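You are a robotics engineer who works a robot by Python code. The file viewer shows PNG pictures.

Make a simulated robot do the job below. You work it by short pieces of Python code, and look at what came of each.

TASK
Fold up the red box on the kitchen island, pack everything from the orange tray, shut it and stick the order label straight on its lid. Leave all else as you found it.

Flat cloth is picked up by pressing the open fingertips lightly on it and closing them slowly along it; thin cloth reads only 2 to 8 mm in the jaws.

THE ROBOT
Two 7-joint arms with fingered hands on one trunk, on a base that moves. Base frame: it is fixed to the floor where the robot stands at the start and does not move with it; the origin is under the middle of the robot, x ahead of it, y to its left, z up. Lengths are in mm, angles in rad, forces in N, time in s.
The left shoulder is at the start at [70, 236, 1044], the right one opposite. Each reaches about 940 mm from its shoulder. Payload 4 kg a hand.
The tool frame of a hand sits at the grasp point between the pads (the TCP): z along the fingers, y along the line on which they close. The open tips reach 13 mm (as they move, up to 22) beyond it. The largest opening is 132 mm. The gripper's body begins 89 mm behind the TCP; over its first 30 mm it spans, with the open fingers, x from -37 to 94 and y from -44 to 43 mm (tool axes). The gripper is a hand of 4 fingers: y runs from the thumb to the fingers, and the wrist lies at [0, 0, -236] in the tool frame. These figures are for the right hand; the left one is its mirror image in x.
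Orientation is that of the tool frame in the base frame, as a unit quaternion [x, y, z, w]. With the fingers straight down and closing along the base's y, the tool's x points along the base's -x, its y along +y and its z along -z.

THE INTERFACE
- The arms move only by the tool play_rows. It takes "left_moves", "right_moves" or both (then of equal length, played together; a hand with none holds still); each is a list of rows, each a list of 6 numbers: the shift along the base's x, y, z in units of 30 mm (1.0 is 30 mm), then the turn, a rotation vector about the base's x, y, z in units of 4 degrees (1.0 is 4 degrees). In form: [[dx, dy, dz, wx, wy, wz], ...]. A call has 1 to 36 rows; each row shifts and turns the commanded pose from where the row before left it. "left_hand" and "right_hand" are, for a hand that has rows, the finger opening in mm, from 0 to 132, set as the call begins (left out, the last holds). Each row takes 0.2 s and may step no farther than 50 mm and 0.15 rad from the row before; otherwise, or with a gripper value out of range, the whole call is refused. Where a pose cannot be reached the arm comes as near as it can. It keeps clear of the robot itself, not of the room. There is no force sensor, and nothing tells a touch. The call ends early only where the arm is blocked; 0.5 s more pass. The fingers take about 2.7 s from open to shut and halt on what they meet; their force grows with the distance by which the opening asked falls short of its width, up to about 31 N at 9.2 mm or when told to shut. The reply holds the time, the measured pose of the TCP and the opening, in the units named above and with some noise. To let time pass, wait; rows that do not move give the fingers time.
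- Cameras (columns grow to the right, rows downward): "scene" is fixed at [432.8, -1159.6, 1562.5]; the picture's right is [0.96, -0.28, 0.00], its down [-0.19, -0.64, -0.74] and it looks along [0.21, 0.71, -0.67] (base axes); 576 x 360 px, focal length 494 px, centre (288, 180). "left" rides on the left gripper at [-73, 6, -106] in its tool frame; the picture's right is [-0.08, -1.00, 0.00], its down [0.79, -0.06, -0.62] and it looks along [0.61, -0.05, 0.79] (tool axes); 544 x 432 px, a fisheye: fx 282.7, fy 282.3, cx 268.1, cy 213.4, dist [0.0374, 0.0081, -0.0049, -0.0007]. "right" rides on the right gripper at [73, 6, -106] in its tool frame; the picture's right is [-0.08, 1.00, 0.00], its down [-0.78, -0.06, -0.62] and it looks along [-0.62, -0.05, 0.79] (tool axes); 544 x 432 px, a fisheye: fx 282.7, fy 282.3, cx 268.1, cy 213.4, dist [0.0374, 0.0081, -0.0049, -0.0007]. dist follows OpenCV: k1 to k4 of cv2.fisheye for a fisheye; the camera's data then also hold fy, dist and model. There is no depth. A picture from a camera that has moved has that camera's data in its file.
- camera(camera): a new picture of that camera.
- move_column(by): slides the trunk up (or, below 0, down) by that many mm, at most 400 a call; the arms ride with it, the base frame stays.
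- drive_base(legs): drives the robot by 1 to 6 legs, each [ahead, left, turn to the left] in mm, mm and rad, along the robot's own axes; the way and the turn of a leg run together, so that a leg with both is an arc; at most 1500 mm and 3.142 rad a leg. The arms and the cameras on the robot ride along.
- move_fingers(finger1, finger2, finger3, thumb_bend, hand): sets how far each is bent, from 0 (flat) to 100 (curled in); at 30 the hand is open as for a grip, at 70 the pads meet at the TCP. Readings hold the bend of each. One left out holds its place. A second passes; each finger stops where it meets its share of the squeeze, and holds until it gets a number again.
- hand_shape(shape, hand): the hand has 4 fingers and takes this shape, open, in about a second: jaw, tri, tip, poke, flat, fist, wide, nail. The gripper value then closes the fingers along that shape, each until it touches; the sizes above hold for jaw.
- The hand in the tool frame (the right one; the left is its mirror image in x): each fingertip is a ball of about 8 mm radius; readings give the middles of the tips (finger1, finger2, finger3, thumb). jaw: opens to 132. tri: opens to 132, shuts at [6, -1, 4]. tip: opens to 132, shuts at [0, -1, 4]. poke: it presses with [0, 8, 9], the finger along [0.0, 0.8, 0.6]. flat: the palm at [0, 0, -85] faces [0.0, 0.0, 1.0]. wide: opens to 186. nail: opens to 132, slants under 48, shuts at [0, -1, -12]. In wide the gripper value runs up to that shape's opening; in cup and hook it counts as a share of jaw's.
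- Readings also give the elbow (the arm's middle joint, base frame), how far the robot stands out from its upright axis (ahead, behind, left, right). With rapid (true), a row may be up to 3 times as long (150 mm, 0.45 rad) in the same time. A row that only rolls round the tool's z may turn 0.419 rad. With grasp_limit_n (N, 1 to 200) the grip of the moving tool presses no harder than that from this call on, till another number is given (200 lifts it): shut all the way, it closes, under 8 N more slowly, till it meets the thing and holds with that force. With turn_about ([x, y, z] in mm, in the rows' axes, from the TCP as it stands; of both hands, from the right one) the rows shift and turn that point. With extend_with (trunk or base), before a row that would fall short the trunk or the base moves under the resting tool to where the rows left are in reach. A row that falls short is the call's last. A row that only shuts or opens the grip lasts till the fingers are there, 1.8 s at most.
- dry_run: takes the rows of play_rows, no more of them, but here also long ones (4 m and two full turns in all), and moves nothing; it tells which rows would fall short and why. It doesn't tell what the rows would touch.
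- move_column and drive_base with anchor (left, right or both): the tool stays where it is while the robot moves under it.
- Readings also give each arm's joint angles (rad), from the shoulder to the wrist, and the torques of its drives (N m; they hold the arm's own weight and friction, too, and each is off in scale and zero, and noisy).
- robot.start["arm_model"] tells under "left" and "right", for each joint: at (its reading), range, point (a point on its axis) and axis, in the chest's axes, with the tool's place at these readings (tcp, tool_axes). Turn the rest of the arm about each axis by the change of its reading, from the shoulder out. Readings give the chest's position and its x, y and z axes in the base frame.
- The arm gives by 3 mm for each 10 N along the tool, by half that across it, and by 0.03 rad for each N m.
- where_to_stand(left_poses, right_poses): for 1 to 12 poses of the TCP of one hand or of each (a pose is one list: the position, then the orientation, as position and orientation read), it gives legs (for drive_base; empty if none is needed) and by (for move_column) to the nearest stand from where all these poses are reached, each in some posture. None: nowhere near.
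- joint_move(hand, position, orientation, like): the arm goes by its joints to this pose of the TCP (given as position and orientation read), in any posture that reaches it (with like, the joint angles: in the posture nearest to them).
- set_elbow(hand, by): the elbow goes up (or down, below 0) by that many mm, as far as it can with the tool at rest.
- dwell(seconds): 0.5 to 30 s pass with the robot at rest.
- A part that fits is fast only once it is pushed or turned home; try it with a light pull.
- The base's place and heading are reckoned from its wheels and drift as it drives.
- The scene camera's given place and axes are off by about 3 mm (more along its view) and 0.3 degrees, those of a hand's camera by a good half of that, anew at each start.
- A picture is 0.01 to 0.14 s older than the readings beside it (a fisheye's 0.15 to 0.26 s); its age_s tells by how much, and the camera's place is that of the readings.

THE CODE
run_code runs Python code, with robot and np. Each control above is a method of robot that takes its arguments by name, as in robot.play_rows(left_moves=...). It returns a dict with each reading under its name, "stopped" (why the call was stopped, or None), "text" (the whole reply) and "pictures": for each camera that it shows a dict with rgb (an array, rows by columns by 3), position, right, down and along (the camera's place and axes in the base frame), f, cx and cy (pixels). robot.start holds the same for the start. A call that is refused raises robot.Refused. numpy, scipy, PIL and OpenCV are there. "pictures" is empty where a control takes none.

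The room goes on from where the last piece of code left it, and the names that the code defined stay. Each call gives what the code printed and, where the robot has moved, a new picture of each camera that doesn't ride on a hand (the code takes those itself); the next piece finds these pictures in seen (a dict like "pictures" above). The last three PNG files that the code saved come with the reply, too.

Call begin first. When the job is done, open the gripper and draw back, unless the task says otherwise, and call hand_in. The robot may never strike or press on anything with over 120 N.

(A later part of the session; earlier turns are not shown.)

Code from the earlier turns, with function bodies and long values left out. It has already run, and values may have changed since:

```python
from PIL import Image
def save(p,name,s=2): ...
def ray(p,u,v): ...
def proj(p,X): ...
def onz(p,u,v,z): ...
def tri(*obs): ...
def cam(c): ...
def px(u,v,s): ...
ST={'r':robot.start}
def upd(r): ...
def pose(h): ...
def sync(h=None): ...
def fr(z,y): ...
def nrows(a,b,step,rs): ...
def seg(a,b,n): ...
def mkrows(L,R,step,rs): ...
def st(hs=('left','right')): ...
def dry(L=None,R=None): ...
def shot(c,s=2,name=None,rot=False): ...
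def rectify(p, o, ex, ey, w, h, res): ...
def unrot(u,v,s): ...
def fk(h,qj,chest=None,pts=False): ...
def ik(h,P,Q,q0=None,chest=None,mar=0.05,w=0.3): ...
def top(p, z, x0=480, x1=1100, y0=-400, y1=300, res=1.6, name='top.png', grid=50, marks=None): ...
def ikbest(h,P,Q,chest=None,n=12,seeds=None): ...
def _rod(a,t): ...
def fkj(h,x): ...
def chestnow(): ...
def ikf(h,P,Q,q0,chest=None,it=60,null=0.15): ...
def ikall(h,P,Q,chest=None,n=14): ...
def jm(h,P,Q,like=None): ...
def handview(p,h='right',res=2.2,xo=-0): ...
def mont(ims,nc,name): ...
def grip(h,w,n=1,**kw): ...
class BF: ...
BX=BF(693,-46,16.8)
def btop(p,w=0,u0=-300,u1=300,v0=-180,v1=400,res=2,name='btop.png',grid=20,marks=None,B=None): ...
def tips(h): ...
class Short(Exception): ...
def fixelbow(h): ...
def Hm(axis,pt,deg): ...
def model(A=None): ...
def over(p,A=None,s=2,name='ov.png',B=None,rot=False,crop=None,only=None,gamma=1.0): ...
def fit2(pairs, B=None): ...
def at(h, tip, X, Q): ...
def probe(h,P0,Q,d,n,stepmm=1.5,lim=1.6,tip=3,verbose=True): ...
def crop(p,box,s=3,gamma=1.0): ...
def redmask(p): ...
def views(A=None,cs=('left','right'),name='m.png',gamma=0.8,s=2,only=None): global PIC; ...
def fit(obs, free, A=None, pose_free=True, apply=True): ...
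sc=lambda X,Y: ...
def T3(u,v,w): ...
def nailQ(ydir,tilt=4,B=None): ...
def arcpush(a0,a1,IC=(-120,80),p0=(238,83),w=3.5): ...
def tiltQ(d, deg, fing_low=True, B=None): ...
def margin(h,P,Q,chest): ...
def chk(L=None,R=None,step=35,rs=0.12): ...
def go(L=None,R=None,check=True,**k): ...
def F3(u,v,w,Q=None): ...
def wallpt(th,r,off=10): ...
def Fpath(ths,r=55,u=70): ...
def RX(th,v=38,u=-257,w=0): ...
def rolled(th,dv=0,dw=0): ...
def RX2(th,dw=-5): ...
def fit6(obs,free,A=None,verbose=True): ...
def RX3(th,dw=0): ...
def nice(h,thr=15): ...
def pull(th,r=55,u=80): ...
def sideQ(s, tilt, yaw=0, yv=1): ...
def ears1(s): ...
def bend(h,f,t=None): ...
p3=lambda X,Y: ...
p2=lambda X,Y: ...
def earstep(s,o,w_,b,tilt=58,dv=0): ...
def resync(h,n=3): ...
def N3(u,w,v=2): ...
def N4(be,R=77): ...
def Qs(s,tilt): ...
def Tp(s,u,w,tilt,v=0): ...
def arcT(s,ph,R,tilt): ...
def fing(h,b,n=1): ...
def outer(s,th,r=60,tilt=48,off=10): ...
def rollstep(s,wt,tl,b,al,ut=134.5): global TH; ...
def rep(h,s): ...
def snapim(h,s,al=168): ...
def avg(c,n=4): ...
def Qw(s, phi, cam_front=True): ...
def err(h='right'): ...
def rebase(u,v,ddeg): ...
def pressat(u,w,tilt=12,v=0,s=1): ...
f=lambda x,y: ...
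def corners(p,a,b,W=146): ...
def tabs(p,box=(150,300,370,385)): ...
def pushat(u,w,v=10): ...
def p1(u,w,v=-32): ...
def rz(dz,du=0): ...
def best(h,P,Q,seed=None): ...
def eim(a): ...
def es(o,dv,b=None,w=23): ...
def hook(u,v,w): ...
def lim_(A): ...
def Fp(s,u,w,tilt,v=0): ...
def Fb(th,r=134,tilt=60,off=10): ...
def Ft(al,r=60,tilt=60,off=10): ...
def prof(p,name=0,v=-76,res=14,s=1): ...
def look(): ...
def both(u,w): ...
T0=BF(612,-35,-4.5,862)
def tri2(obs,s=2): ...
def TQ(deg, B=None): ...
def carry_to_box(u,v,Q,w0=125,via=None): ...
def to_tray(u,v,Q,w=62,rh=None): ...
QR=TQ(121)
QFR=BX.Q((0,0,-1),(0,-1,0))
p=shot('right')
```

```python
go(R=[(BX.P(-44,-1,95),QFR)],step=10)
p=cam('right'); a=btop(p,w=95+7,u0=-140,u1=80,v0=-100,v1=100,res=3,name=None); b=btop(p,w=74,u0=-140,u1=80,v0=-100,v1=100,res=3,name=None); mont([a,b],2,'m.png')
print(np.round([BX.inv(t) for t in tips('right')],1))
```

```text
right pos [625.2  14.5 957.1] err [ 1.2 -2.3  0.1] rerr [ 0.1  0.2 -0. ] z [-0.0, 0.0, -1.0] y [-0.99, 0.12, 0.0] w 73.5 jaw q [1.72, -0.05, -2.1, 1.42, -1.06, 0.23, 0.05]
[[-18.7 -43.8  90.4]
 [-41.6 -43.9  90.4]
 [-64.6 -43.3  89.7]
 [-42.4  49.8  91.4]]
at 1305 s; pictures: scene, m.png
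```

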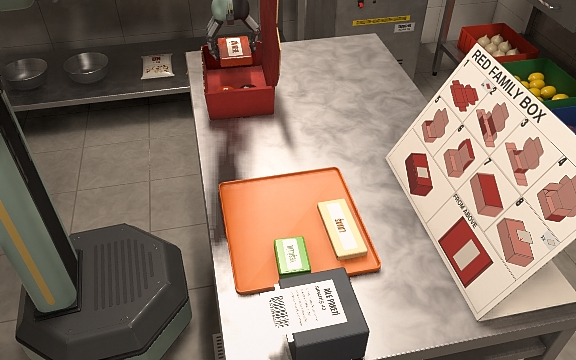

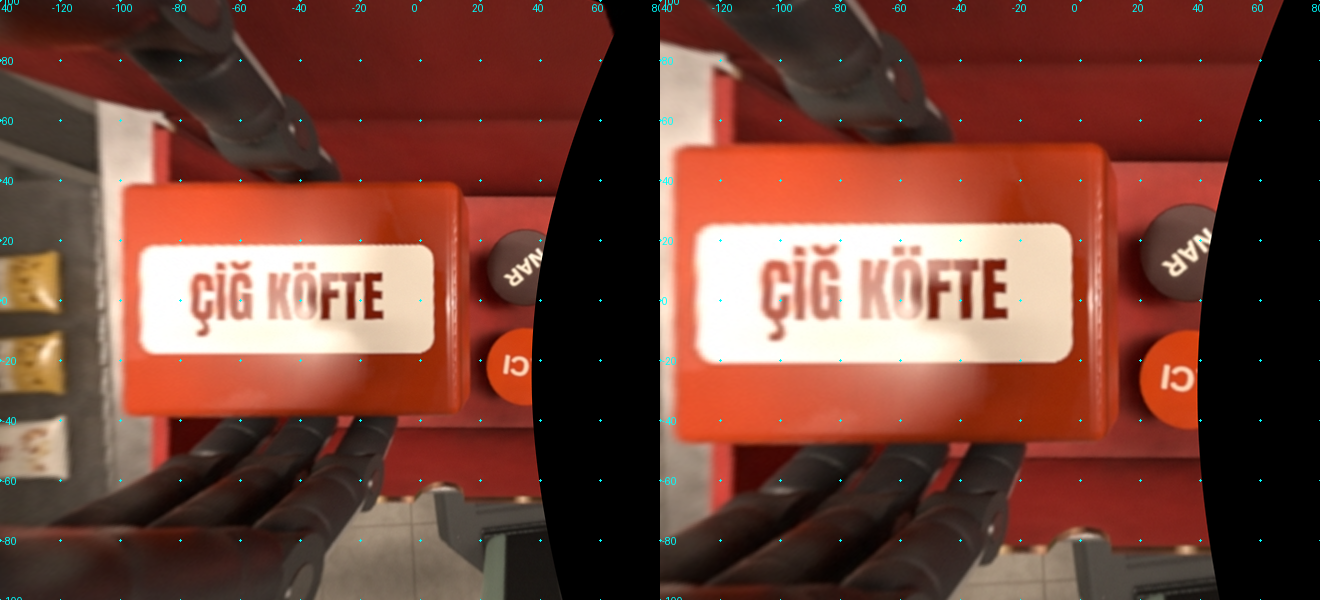

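```python
go(R=[(BX.P(-46,-1,50),QFR)],step=12); go(R=[(BX.P(-46,-1,18.5),QFR)],step=7)
print(np.round([BX.inv(t) for t in tips('right')],1))
p=shot('right')
grip('right',86,3); st(['right'])
p=cam('right'); a=btop(p,w=26,u0=-140,u1=80,v0=-100,v1=100,res=3,name='m.png')
```

```text
right pos [624.1  17.3 912. ] err [-0.1 -1.5  0. ] rerr [ 0.1  0.2 -0. ] z [-0.0, 0.0, -1.0] y [-0.99, 0.12, 0.0] w 73.5 jaw q [1.63, -0.09, -2.16, 1.34, -1.0, 0.18, 0.02]
right pos [624.9  16.9 881.6] err [ 0.7 -1.9  1.1] rerr [ 0.1  0.2 -0. ] z [-0.0, 0.0, -1.0] y [-0.99, 0.12, 0.0] w 73.5 jaw q [1.58, -0.11, -2.18, 1.29, -0.98, 0.17, -0.0]
[[-21.1 -44.3  14.9]
 [-44.  -44.4  14.9]
 [-67.  -43.9  14.2]
 [-44.7  49.2  15.9]]
right pos [624.9  17.3 881.7] err [ 0.7 -1.5  1.2] rerr [ 0.1  0.2 -0. ] z [-0.0, 0.0, -1.0] y [-0.99, 0.12, 0.0] w 85.8 jaw q [1.58, -0.11, -2.18, 1.29, -0.98, 0.17, -0.0]
at 1310 s; pictures: scene, right.png, m.png
```

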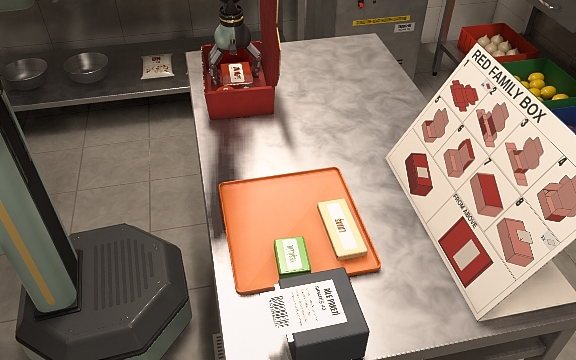

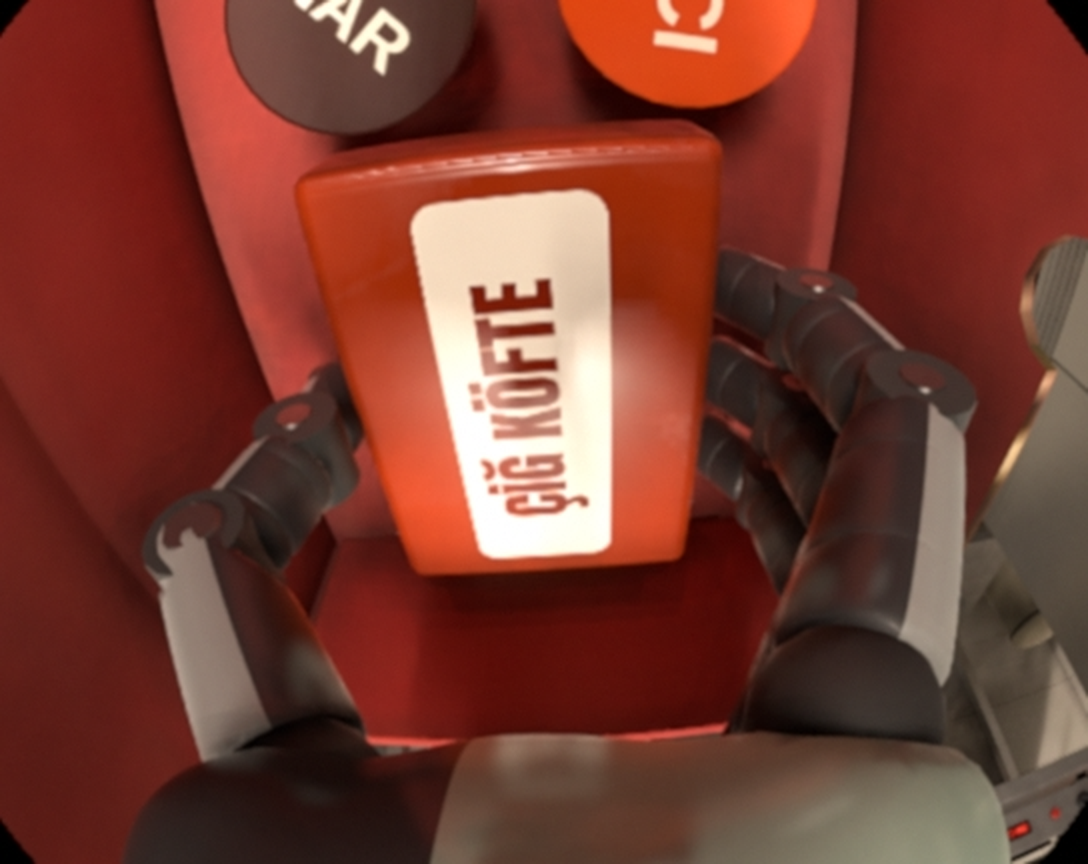

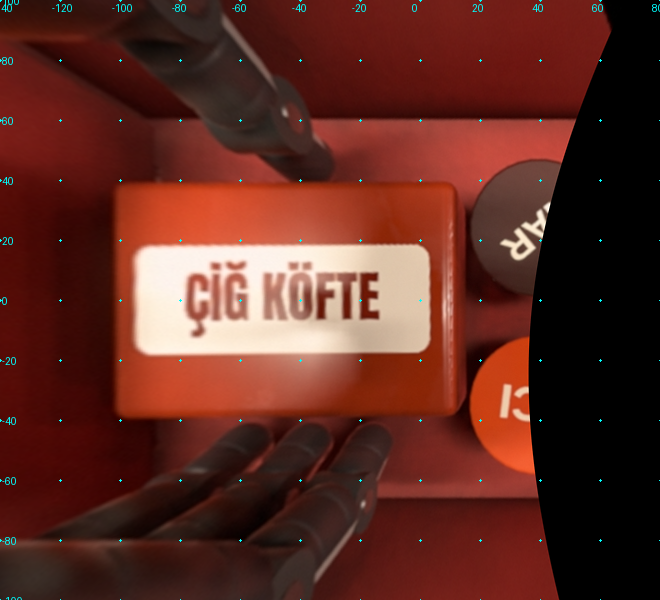

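```python
go(R=[(BX.P(-46,0,50),QFR)],step=8,quiet=True); go(R=[(BX.P(-46,-2,125),QFR)],step=15)
p=cam('right'); a=btop(p,w=26,u0=-140,u1=80,v0=-100,v1=100,res=3,name='m.png')
to_tray(520,100,TQ(90),w=110)
p=shot('right'); b=btop(p,w=14,u0=420,u1=680,v0=-20,v1=200,res=3,name='btop.png',B=T0)
```

```text
right pos [623.3  18.5 986.5] err [ 0.1 -0.5 -0.5] rerr [ 0.1  0.2 -0. ] z [-0.0, 0.0, -1.0] y [-0.99, 0.12, 0.0] w 85.8 jaw q [1.78, -0.04, -2.06, 1.46, -1.09, 0.26, 0.06]
elbow right -20 [1.83, 0.65, -2.12, 2.0, -1.13, 0.03, -0.15]
right pos [ 672.  -563.8  973.1] err [ 1.1 -2.6  1.1] rerr [0.3 0.1 0. ] z [-0.0, 0.01, -1.0] y [-1.0, 0.08, 0.0] w 85.8 jaw q [1.76, 0.98, -2.18, 1.18, -1.18, 0.27, -1.26]
at 1321 s; pictures: scene, m.png, right.png, btop.png
```

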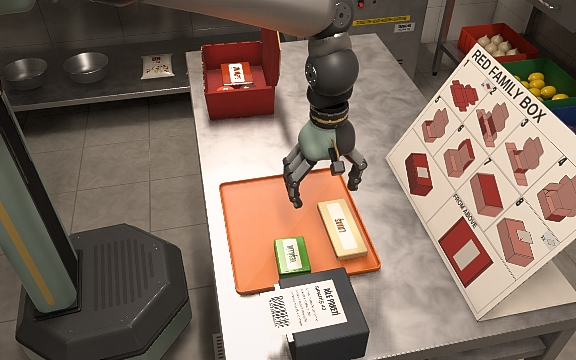

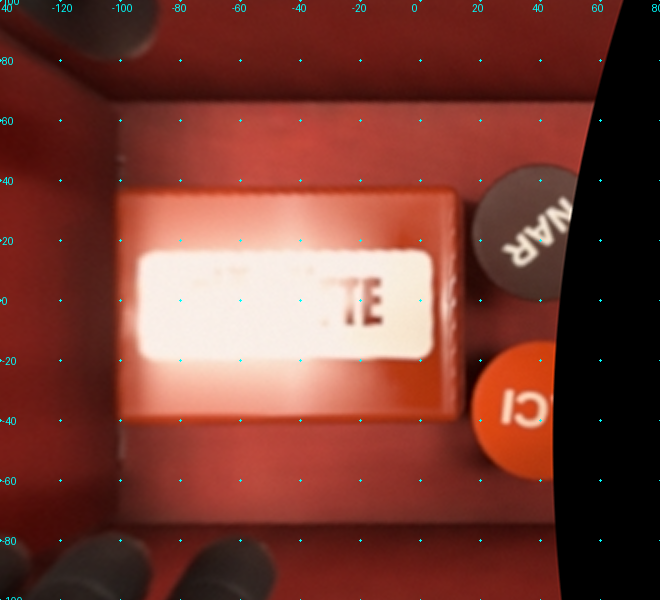

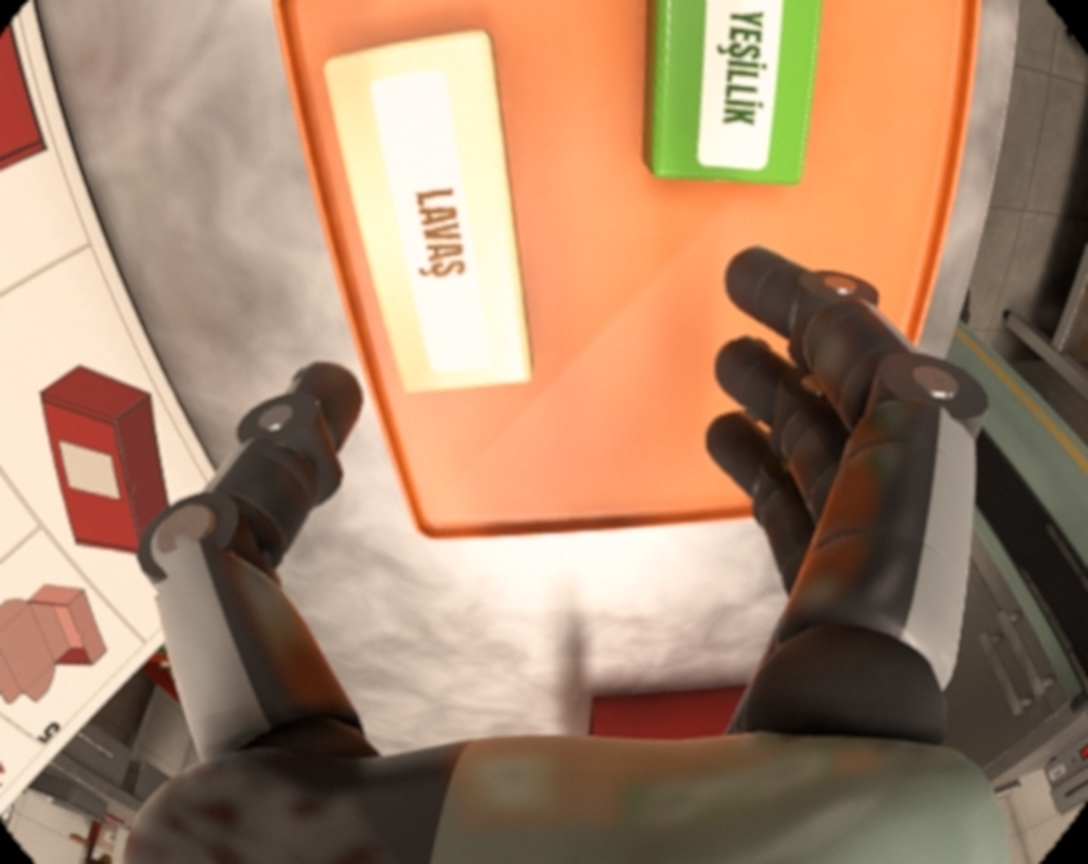

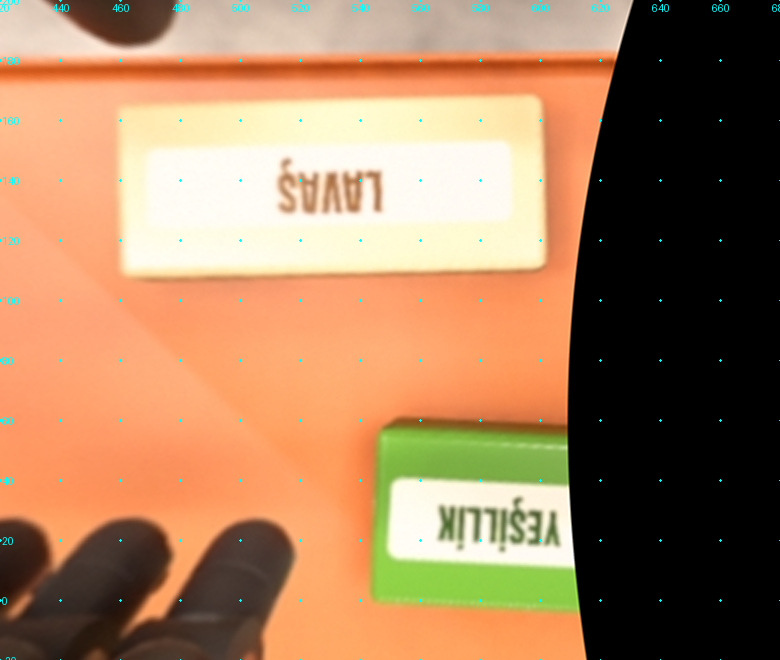

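```python
QY=TQ(1.2)
go(R=[(T0.P(529,135,100),QY)],step=15,rs=0.12); nice('right')
upd(robot.hand_shape(shape='wide',hand='right'))
grip('right',152,3); st(['right'])
print(np.round([T0.inv(t) for t in tips('right')],1))
go(R=[(T0.P(529,135,45),QY)],step=12)
print(np.round([T0.inv(t) for t in tips('right')],1))
p=shot('right'); b=btop(p,w=14,u0=420,u1=680,v0=-20,v1=200,res=3,name='btop.png',B=T0)
```

```text
right pos [ 706.4 -574.   961.9] err [ 1.3 -1.  -0.1] rerr [ 0.3 -0.  -0.1] z [0.0, 0.01, -1.0] y [0.06, 1.0, 0.01] w 85.8 jaw q [1.54, 0.88, -1.87, 0.85, -1.31, 0.2, 0.07]
elbow right 18 [1.61, 0.86, -2.05, 0.9, -1.22, 0.3, 0.14]
right pos [ 705.5 -573.2  961.7] err [ 0.4 -0.2 -0.3] rerr [ 0.3 -0.1  0.2] z [0.0, 0.01, -1.0] y [0.05, 1.0, 0.01] w 150.4 wide q [1.61, 0.86, -2.05, 0.9, -1.22, 0.3, 0.14]
[[445.4 109.9 101. ]
 [445.3 133.4 100.2]
 [443.9 156.2 101. ]
 [616.  138.  101. ]]
right pos [ 705.4 -574.4  907.1] err [ 0.3 -1.4  0.1] rerr [ 0.3 -0.1  0.2] z [0.0, 0.01, -1.0] y [0.05, 1.0, 0.01] w 150.0 wide q [1.48, 0.81, -2.04, 0.8, -1.12, 0.32, 0.14]
[[446.6 109.9  46.4]
 [446.5 133.4  45.6]
 [445.1 156.2  46.4]
 [617.2 138.   46.4]]
at 1329 s; pictures: scene, right.png, btop.png
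```

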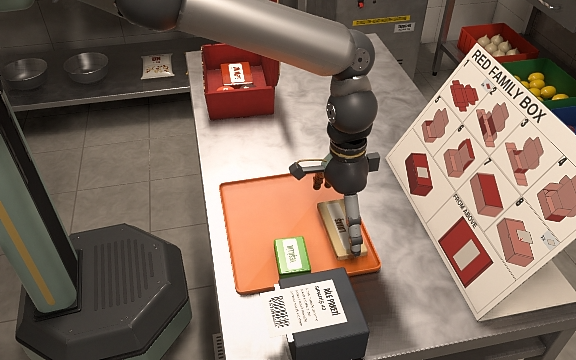

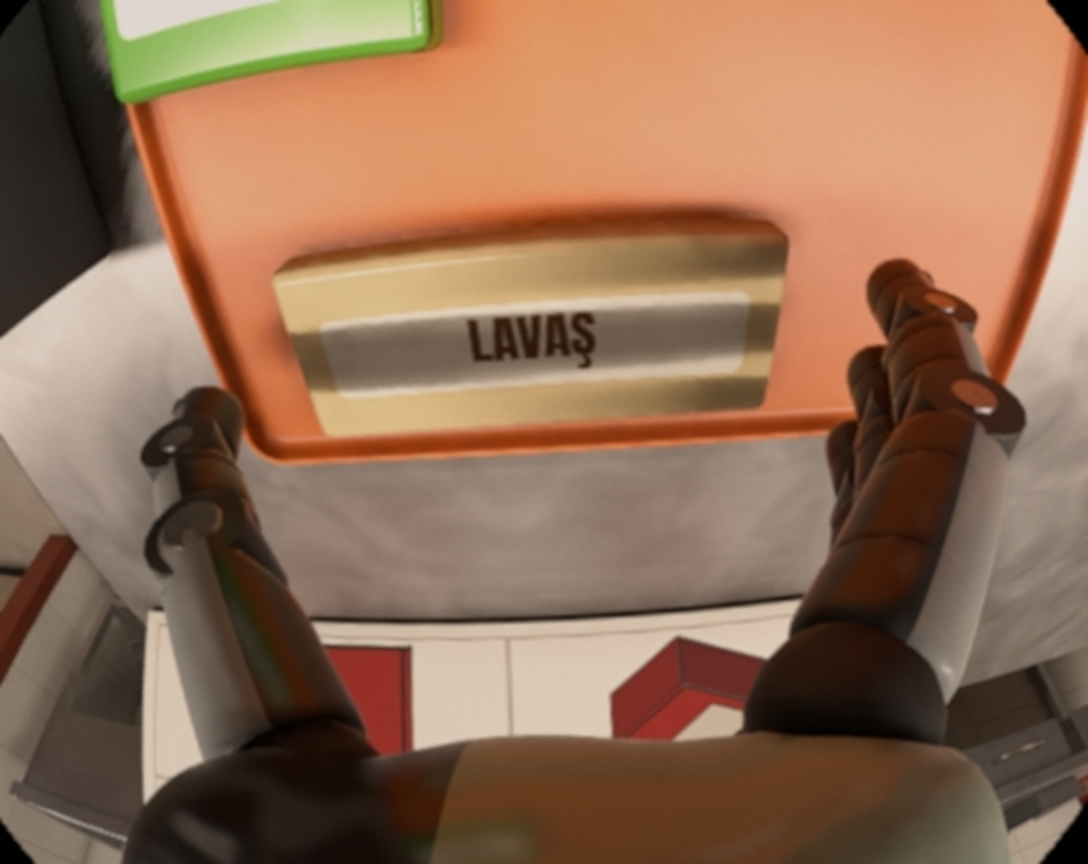

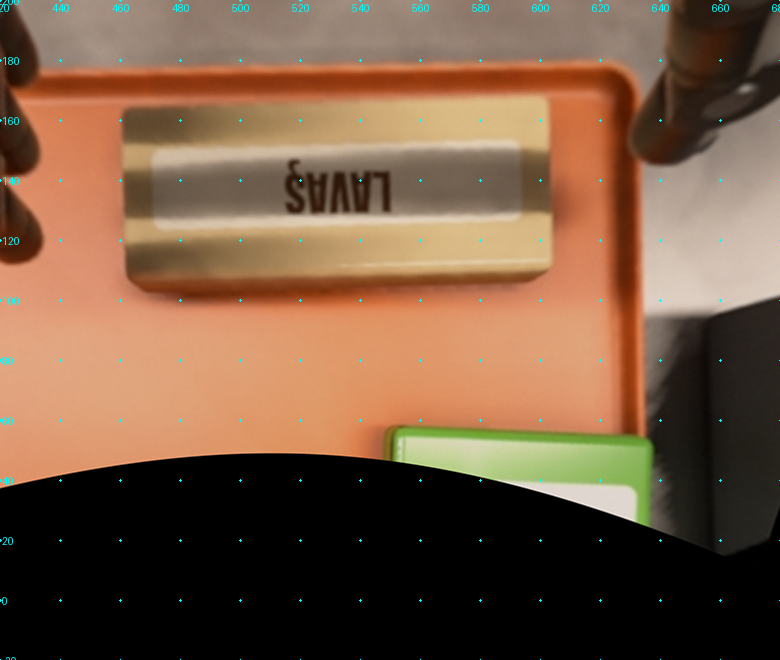

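```python
go(R=[(T0.P(529.5,136,20),QY),(T0.P(529.5,136,9),QY)],step=7)
print(np.round([T0.inv(t) for t in tips('right')],1))
grip('right',0,3,grasp_limit_n=10); st(['right']); print(np.round([T0.inv(t) for t in tips('right')],1))
go(R=[(T0.P(529.5,134,22),QY)],step=5)
p=shot('right')
```

```text
right pos [ 706.9 -575.5  869.9] err [ 0.9 -2.  -1.1] rerr [ 0.3 -0.1  0.2] z [0.0, 0.01, -1.0] y [0.05, 1.0, 0.01] w 150.1 wide q [1.39, 0.75, -2.05, 0.68, -1.06, 0.36, 0.12]
[[447.6 111.4   9.2]
 [447.5 135.    8.4]
 [446.1 157.8   9.2]
 [618.2 139.5   9.2]]
right pos [ 706.9 -574.3  872.6] err [ 0.9 -0.8  1.6] rerr [ 0.6 -0.1  0.1] z [0.0, 0.01, -1.0] y [0.06, 1.0, 0.01] w 139.6 wide q [1.4, 0.75, -2.05, 0.68, -1.06, 0.37, 0.12]
[[452.  112.4   8.9]
 [451.7 134.2   9.1]
 [452.  157.8   7.8]
 [611.2 139.6   8.7]]
right pos [ 704.  -574.4  882.9] err [-0.  -1.  -1.1] rerr [ 0.3 -0.   0.2] z [0.0, 0.01, -1.0] y [0.05, 1.0, 0.01] w 137.3 wide q [1.42, 0.78, -2.04, 0.74, -1.09, 0.33, 0.13]
at 1333 s; pictures: scene, right.png
```

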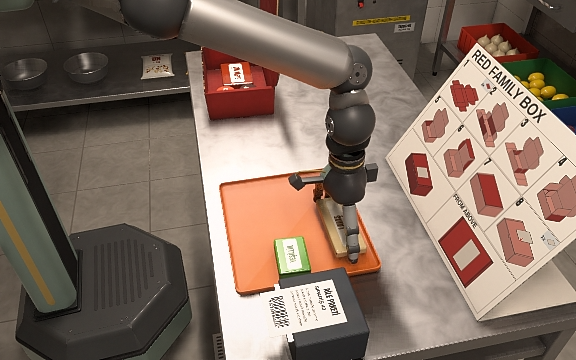

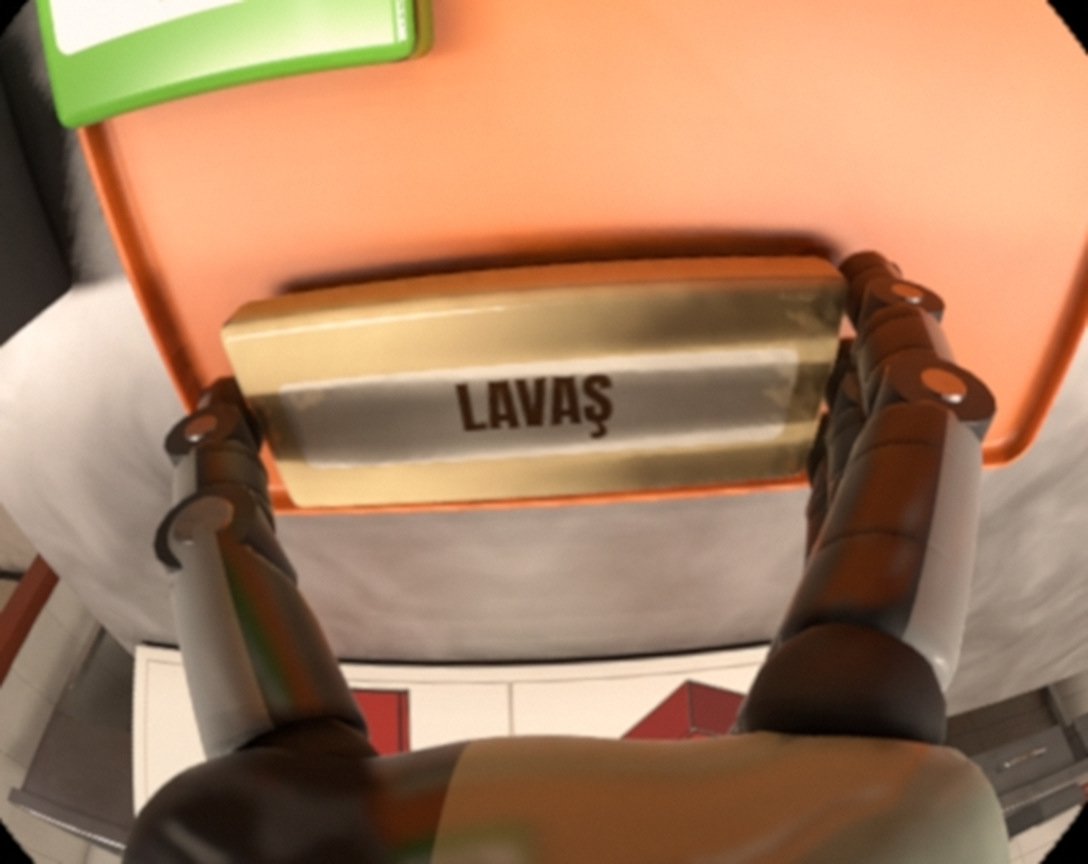

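```python
go(R=[(T0.P(529.5,134,30),QY),(T0.P(472,90,30),TQ(0)),(T0.P(472,90,20),TQ(0))],step=12,quiet=True)
go(R=[(T0.P(472,90,12),TQ(0))],step=4)
print(np.round([T0.inv(t) for t in tips('right')],1))
grip('right',150,3); st(['right'])
go(R=[(T0.P(472,90,60),TQ(0))],step=10)
p=cam('right'); b=btop(p,w=14,u0=340,u1=600,v0=-20,v1=200,res=3,name='btop.png',B=T0)
upd(robot.hand_shape(shape='jaw',hand='right')); grip('right',80,3)
go(R=[(T0.P(472,91,60),TQ(90))],step=10); nice('right')
p=cam('right'); b=btop(p,w=14,u0=340,u1=600,v0=-20,v1=200,res=3,name='m.png',B=T0)
```

```text
right pos [ 664.7 -514.3  874.1] err [ 0.  -1.7  0.1] rerr [ 0.3 -0.  -0.2] z [0.0, 0.01, -1.0] y [0.08, 1.0, 0.01] w 137.3 wide q [1.47, 0.94, -2.0, 1.2, -1.06, 0.13, 0.39]
[[394.9  67.6  10.1]
 [396.6  90.9   8.9]
 [396.  113.    9. ]
 [552.5  90.5  11.3]]
right pos [ 665.  -512.5  873. ] err [ 0.3  0.1 -1. ] rerr [ 0.2 -0.  -0.2] z [0.0, 0.0, -1.0] y [0.08, 1.0, 0.0] w 152.5 wide q [1.46, 0.94, -2.0, 1.2, -1.06, 0.12, 0.39]
right pos [ 664.9 -513.   920.7] err [ 0.2 -0.4 -1.3] rerr [ 0.2 -0.  -0.2] z [0.0, 0.0, -1.0] y [0.08, 1.0, 0.0] w 152.5 wide q [1.56, 0.99, -1.97, 1.28, -1.17, 0.11, 0.4]
right pos [ 665.8 -513.5  919.7] err [ 0.1 -0.8 -2.3] rerr [ 0.1  0.2 -0. ] z [-0.0, 0.0, -1.0] y [-1.0, 0.08, 0.0] w 80.2 jaw q [1.64, 0.96, -2.13, 1.28, -1.09, 0.18, -1.12]
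at 1345 s; pictures: scene, btop.png, m.png
```

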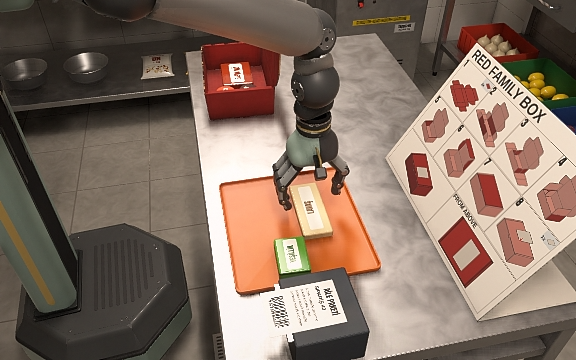

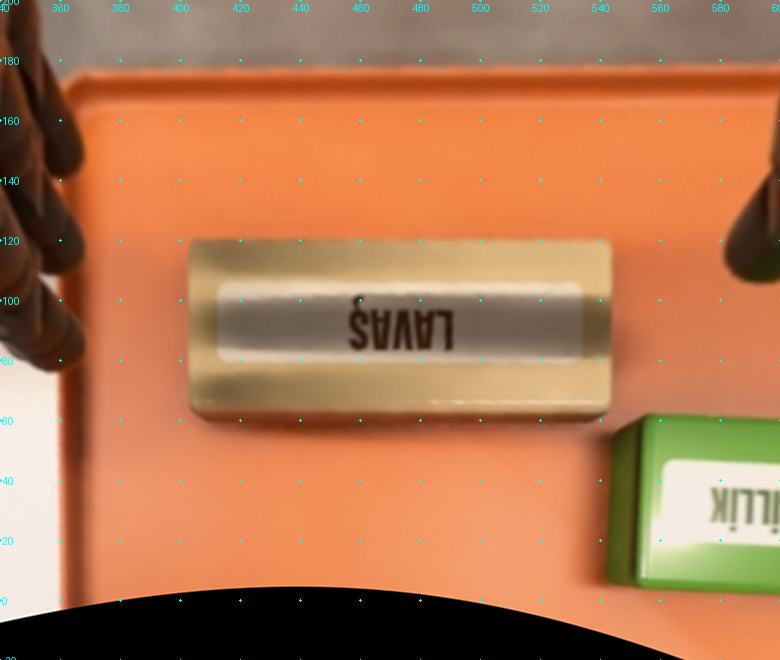

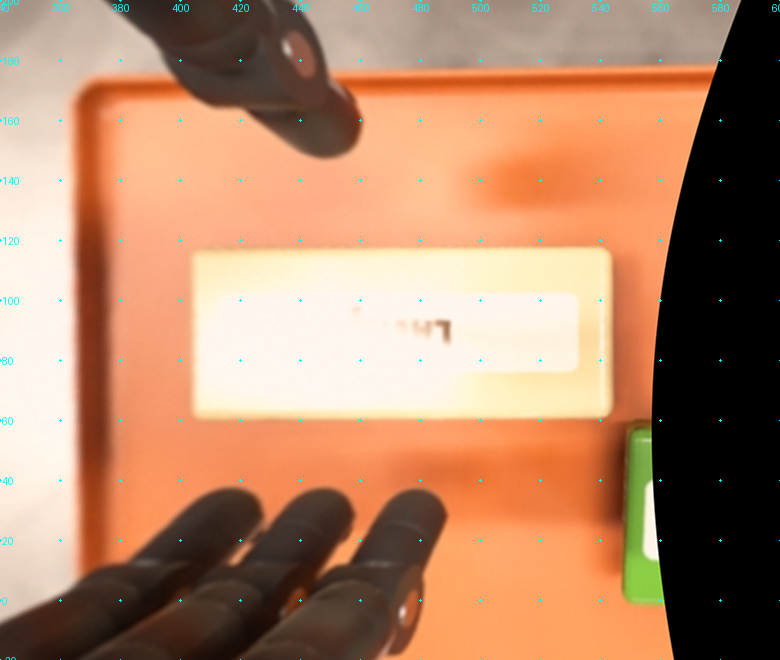

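```python
go(R=[(T0.P(473,89.5,30),TQ(90))],step=10,quiet=True);go(R=[(T0.P(473,89.5,14.5),TQ(90))],step=6)
grip('right',0,3,grasp_limit_n=12); st(['right']); print(np.round([T0.inv(t) for t in tips('right')],1))
go(R=[(T0.P(472,90,45),TQ(90))],step=7)
p=shot('right')
```

```text
right pos [ 666.1 -514.7  877.9] err [ 2.  -1.1  1.4] rerr [ 0.2  0.3 -0.3] z [-0.01, 0.0, -1.0] y [-1.0, 0.08, 0.01] w 80.2 jaw q [1.53, 0.9, -2.15, 1.2, -0.99, 0.19, -1.12]
right pos [ 664.9 -514.2  878.6] err [ 0.8 -0.6  2.1] rerr [ 0.2  0.3 -0.3] z [-0.01, 0.0, -1.0] y [-1.0, 0.08, 0.01] w 63.3 jaw q [1.53, 0.91, -2.15, 1.2, -0.99, 0.19, -1.12]
[[496.   51.8  11.8]
 [473.1  53.3  11.5]
 [450.7  52.9  11.9]
 [473.9 133.3  13.8]]
right pos [ 665.1 -513.7  906.7] err [ 0.4 -1.1 -0.3] rerr [ 0.1  0.1 -0.3] z [-0.0, 0.0, -1.0] y [-1.0, 0.08, 0.0] w 52.7 jaw q [1.59, 0.94, -2.14, 1.26, -1.05, 0.18, -1.12]
at 1351 s; pictures: scene, right.png
```

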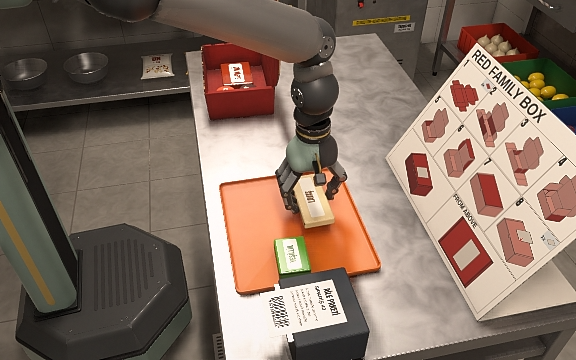

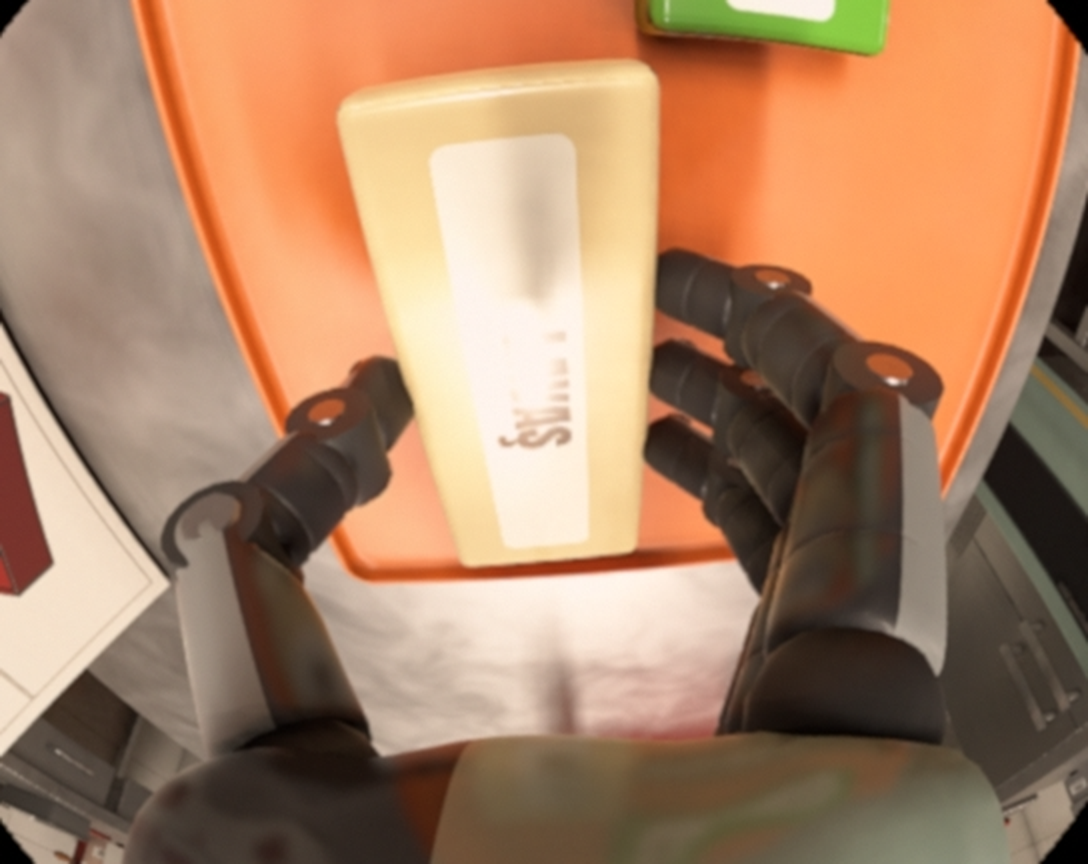

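```python
p=cam('right'); print(np.round([T0.inv(t) for t in tips('right')],1))
ims=[btop(p,w=w,u0=380,u1=580,v0=40,v1=140,res=3,name=None,B=T0) for w in (36,40,44,48)]; mont(ims,2,'m.png')
ps=cam('scene'); Image.fromarray(ps['rgb']).crop((250,130,390,260)).resize((1120,1040),Image.LANCZOS).save('s.png')
```

```text
[[496.1  57.4  39.7]
 [473.5  58.2  39.4]
 [450.1  56.5  39.6]
 [473.4 128.4  40.8]]
at 1351 s; pictures: m.png, s.png
```

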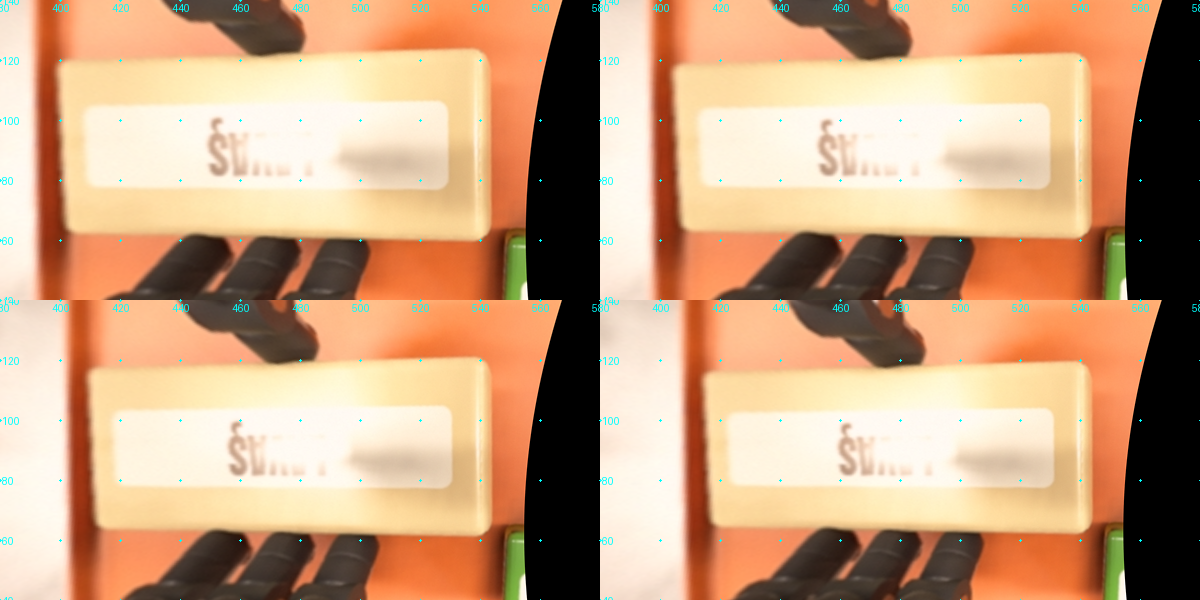

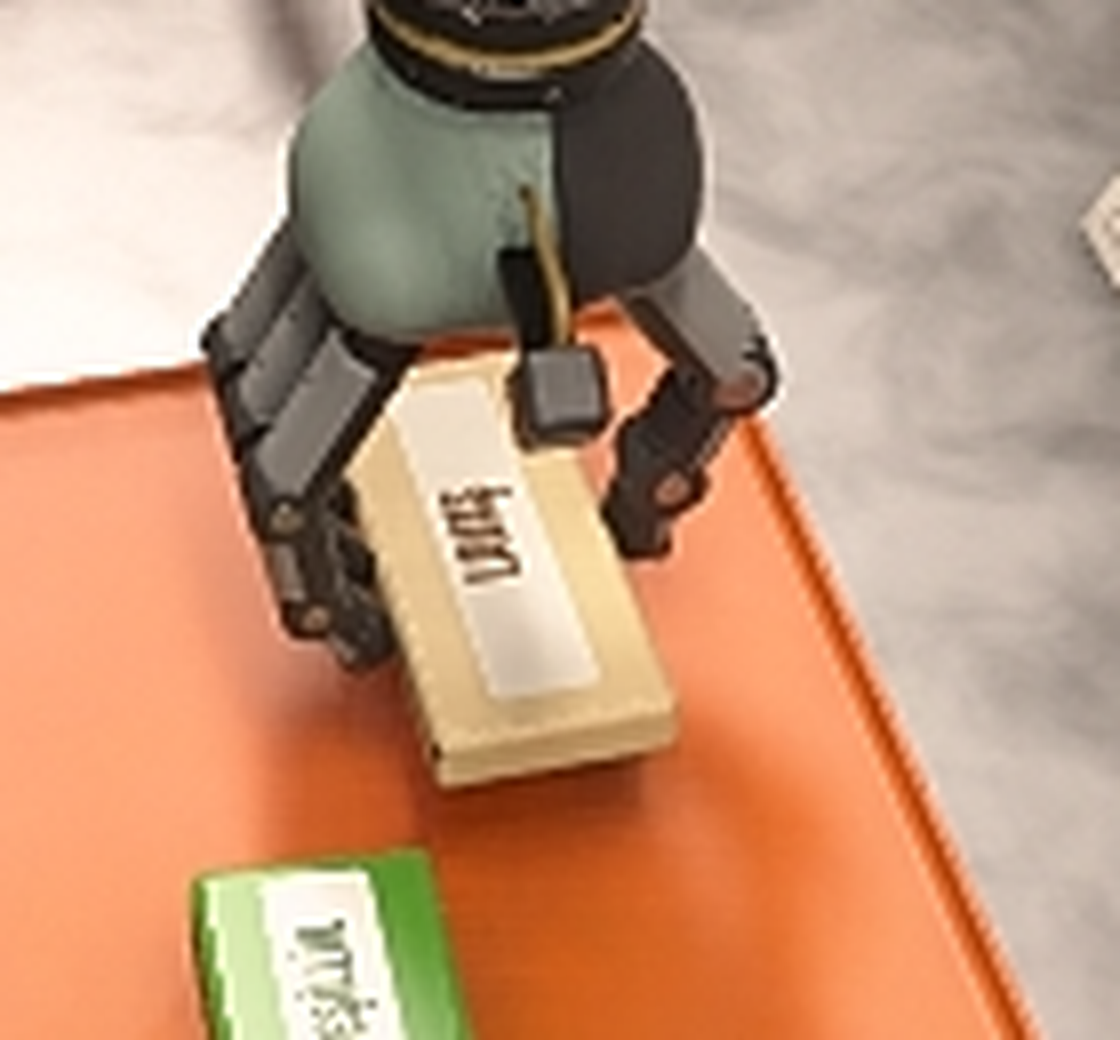

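```python
go(R=[(T0.P(472,90,21),TQ(90))],step=5)
grip('right',72,3); st(['right'])
p=cam('right'); btop(p,w=14,u0=380,u1=580,v0=20,v1=160,res=4,name='m.png',B=T0)
print(np.round([T0.inv(t) for t in tips('right')],1))
```

```text
right pos [ 664.5 -512.4  883.9] err [-0.2  0.2  0.9] rerr [ 0.3  0.2 -0.3] z [-0.0, 0.0, -1.0] y [-1.0, 0.08, 0.0] w 52.5 jaw q [1.54, 0.92, -2.13, 1.21, -1.0, 0.18, -1.13]
right pos [ 665.2 -513.4  882.7] err [ 0.5 -0.8 -0.3] rerr [ 0.1  0.1 -0.3] z [-0.0, 0.0, -1.0] y [-1.0, 0.08, 0.0] w 73.6 jaw q [1.53, 0.92, -2.13, 1.21, -1.0, 0.18, -1.13]
[[495.8  46.2  14.6]
 [472.2  46.8  14.3]
 [449.   46.2  16.8]
 [473.3 137.8  16.3]]
at 1354 s; pictures: scene, m.png
```

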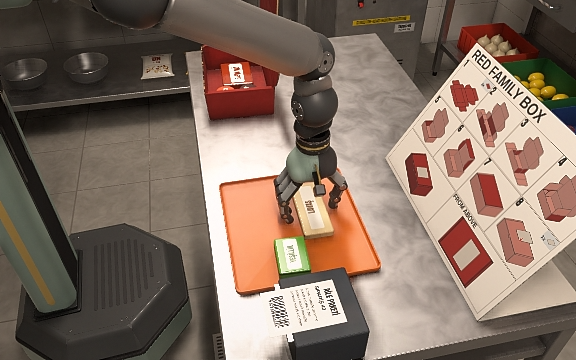

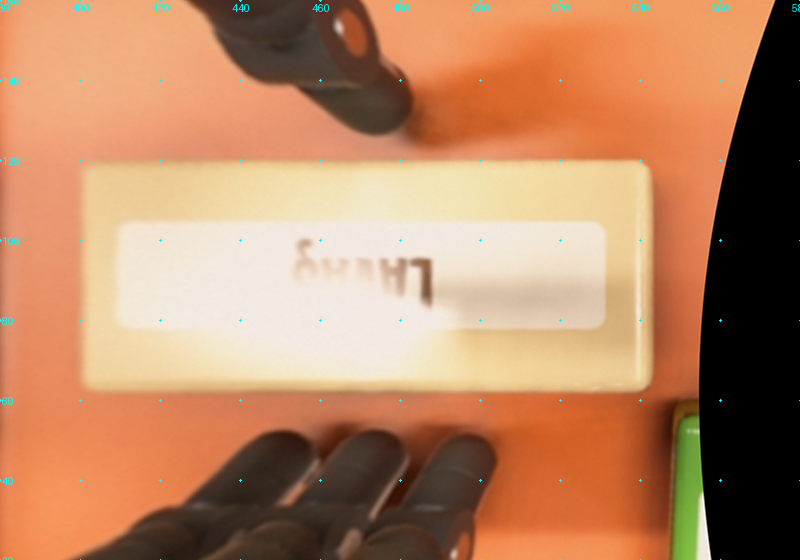

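```python
go(R=[(T0.P(471,89.5,16),TQ(90))],step=4)
grip('right',0,6,grasp_limit_n=14); st(['right']); print(np.round([T0.inv(t) for t in tips('right')],1))
grip('right',0,4); st(['right']); print(np.round([T0.inv(t) for t in tips('right')],1))
p=cam('right'); btop(p,w=14,u0=380,u1=580,v0=20,v1=160,res=4,name='m.png',B=T0)
```

```text
right pos [ 664.8 -511.9  877.4] err [ 0.5 -0.3 -0.6] rerr [ 0.1  0.2 -0.1] z [-0.0, 0.0, -1.0] y [-1.0, 0.08, 0.0] w 73.6 jaw q [1.52, 0.91, -2.13, 1.21, -1.0, 0.18, -1.12]
right pos [ 664.5 -511.6  877.2] err [ 0.2 -0.  -0.8] rerr [ 0.1  0.4 -0.1] z [-0.01, 0.0, -1.0] y [-1.0, 0.08, 0.01] w 52.9 jaw q [1.52, 0.91, -2.13, 1.2, -1.0, 0.18, -1.12]
[[493.3  57.6  10. ]
 [470.6  57.5  10.1]
 [448.3  57.6  10.9]
 [471.  128.6  10.8]]
right pos [ 664.4 -511.7  877.1] err [ 0.1 -0.1 -0.9] rerr [ 0.1  0.4 -0.3] z [-0.01, 0.0, -1.0] y [-1.0, 0.08, 0.01] w 52.9 jaw q [1.52, 0.91, -2.13, 1.21, -1.0, 0.18, -1.12]
[[493.4  57.5   9.9]
 [470.7  57.4  10. ]
 [448.4  57.6  10.8]
 [471.2 128.5  10.7]]
at 1358 s; pictures: scene, m.png
```

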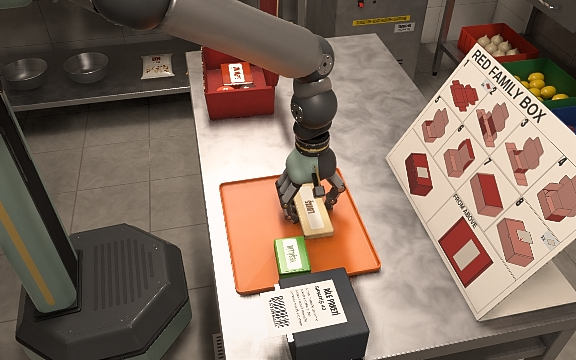

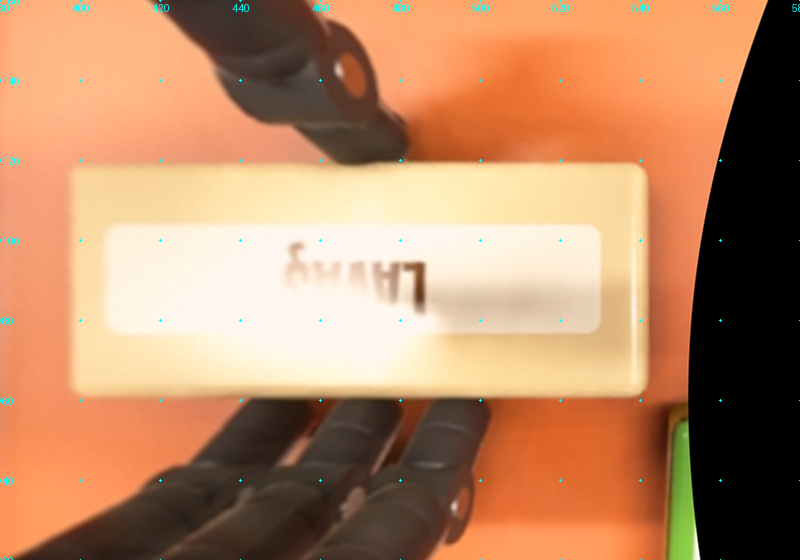

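```python
go(R=[(T0.P(471,89.5,45),TQ(90))],step=7)
p=cam('right'); a=btop(p,w=45,u0=380,u1=580,v0=20,v1=160,res=3,name=None,B=T0)
assert ST['r']['right_opening']>50 if 'right_opening' in ST['r'] else True
carry_to_box(29,-4,QFR,w0=125)
go(R=[(BX.P(29,-3,92),QFR)],step=12)
p=cam('right'); b=btop(p,w=92,u0=-70,u1=130,v0=-70,v1=70,res=3,name=None); mont([a,b],2,'m.png'); shot('right');
```

```text
right pos [ 664.9 -511.5  907.9] err [0.6 0.1 0.9] rerr [ 0.   0.2 -0.3] z [-0.0, 0.0, -1.0] y [-1.0, 0.08, 0.0] w 52.9 jaw q [1.6, 0.95, -2.12, 1.27, -1.06, 0.17, -1.12]
elbow right 40 [1.83, 0.15, -2.13, 1.68, -1.03, 0.21, 0.07]
right pos [614.7 -56.6 953.5] err [ 1.1 -1.2 -0.5] rerr [ 0.   0.3 -0.2] z [-0.01, 0.0, -1.0] y [-0.99, 0.12, 0.01] w 52.6 jaw q [1.77, 0.13, -2.15, 1.63, -1.0, 0.17, 0.05]
at 1369 s; pictures: scene, m.png, right.png
```

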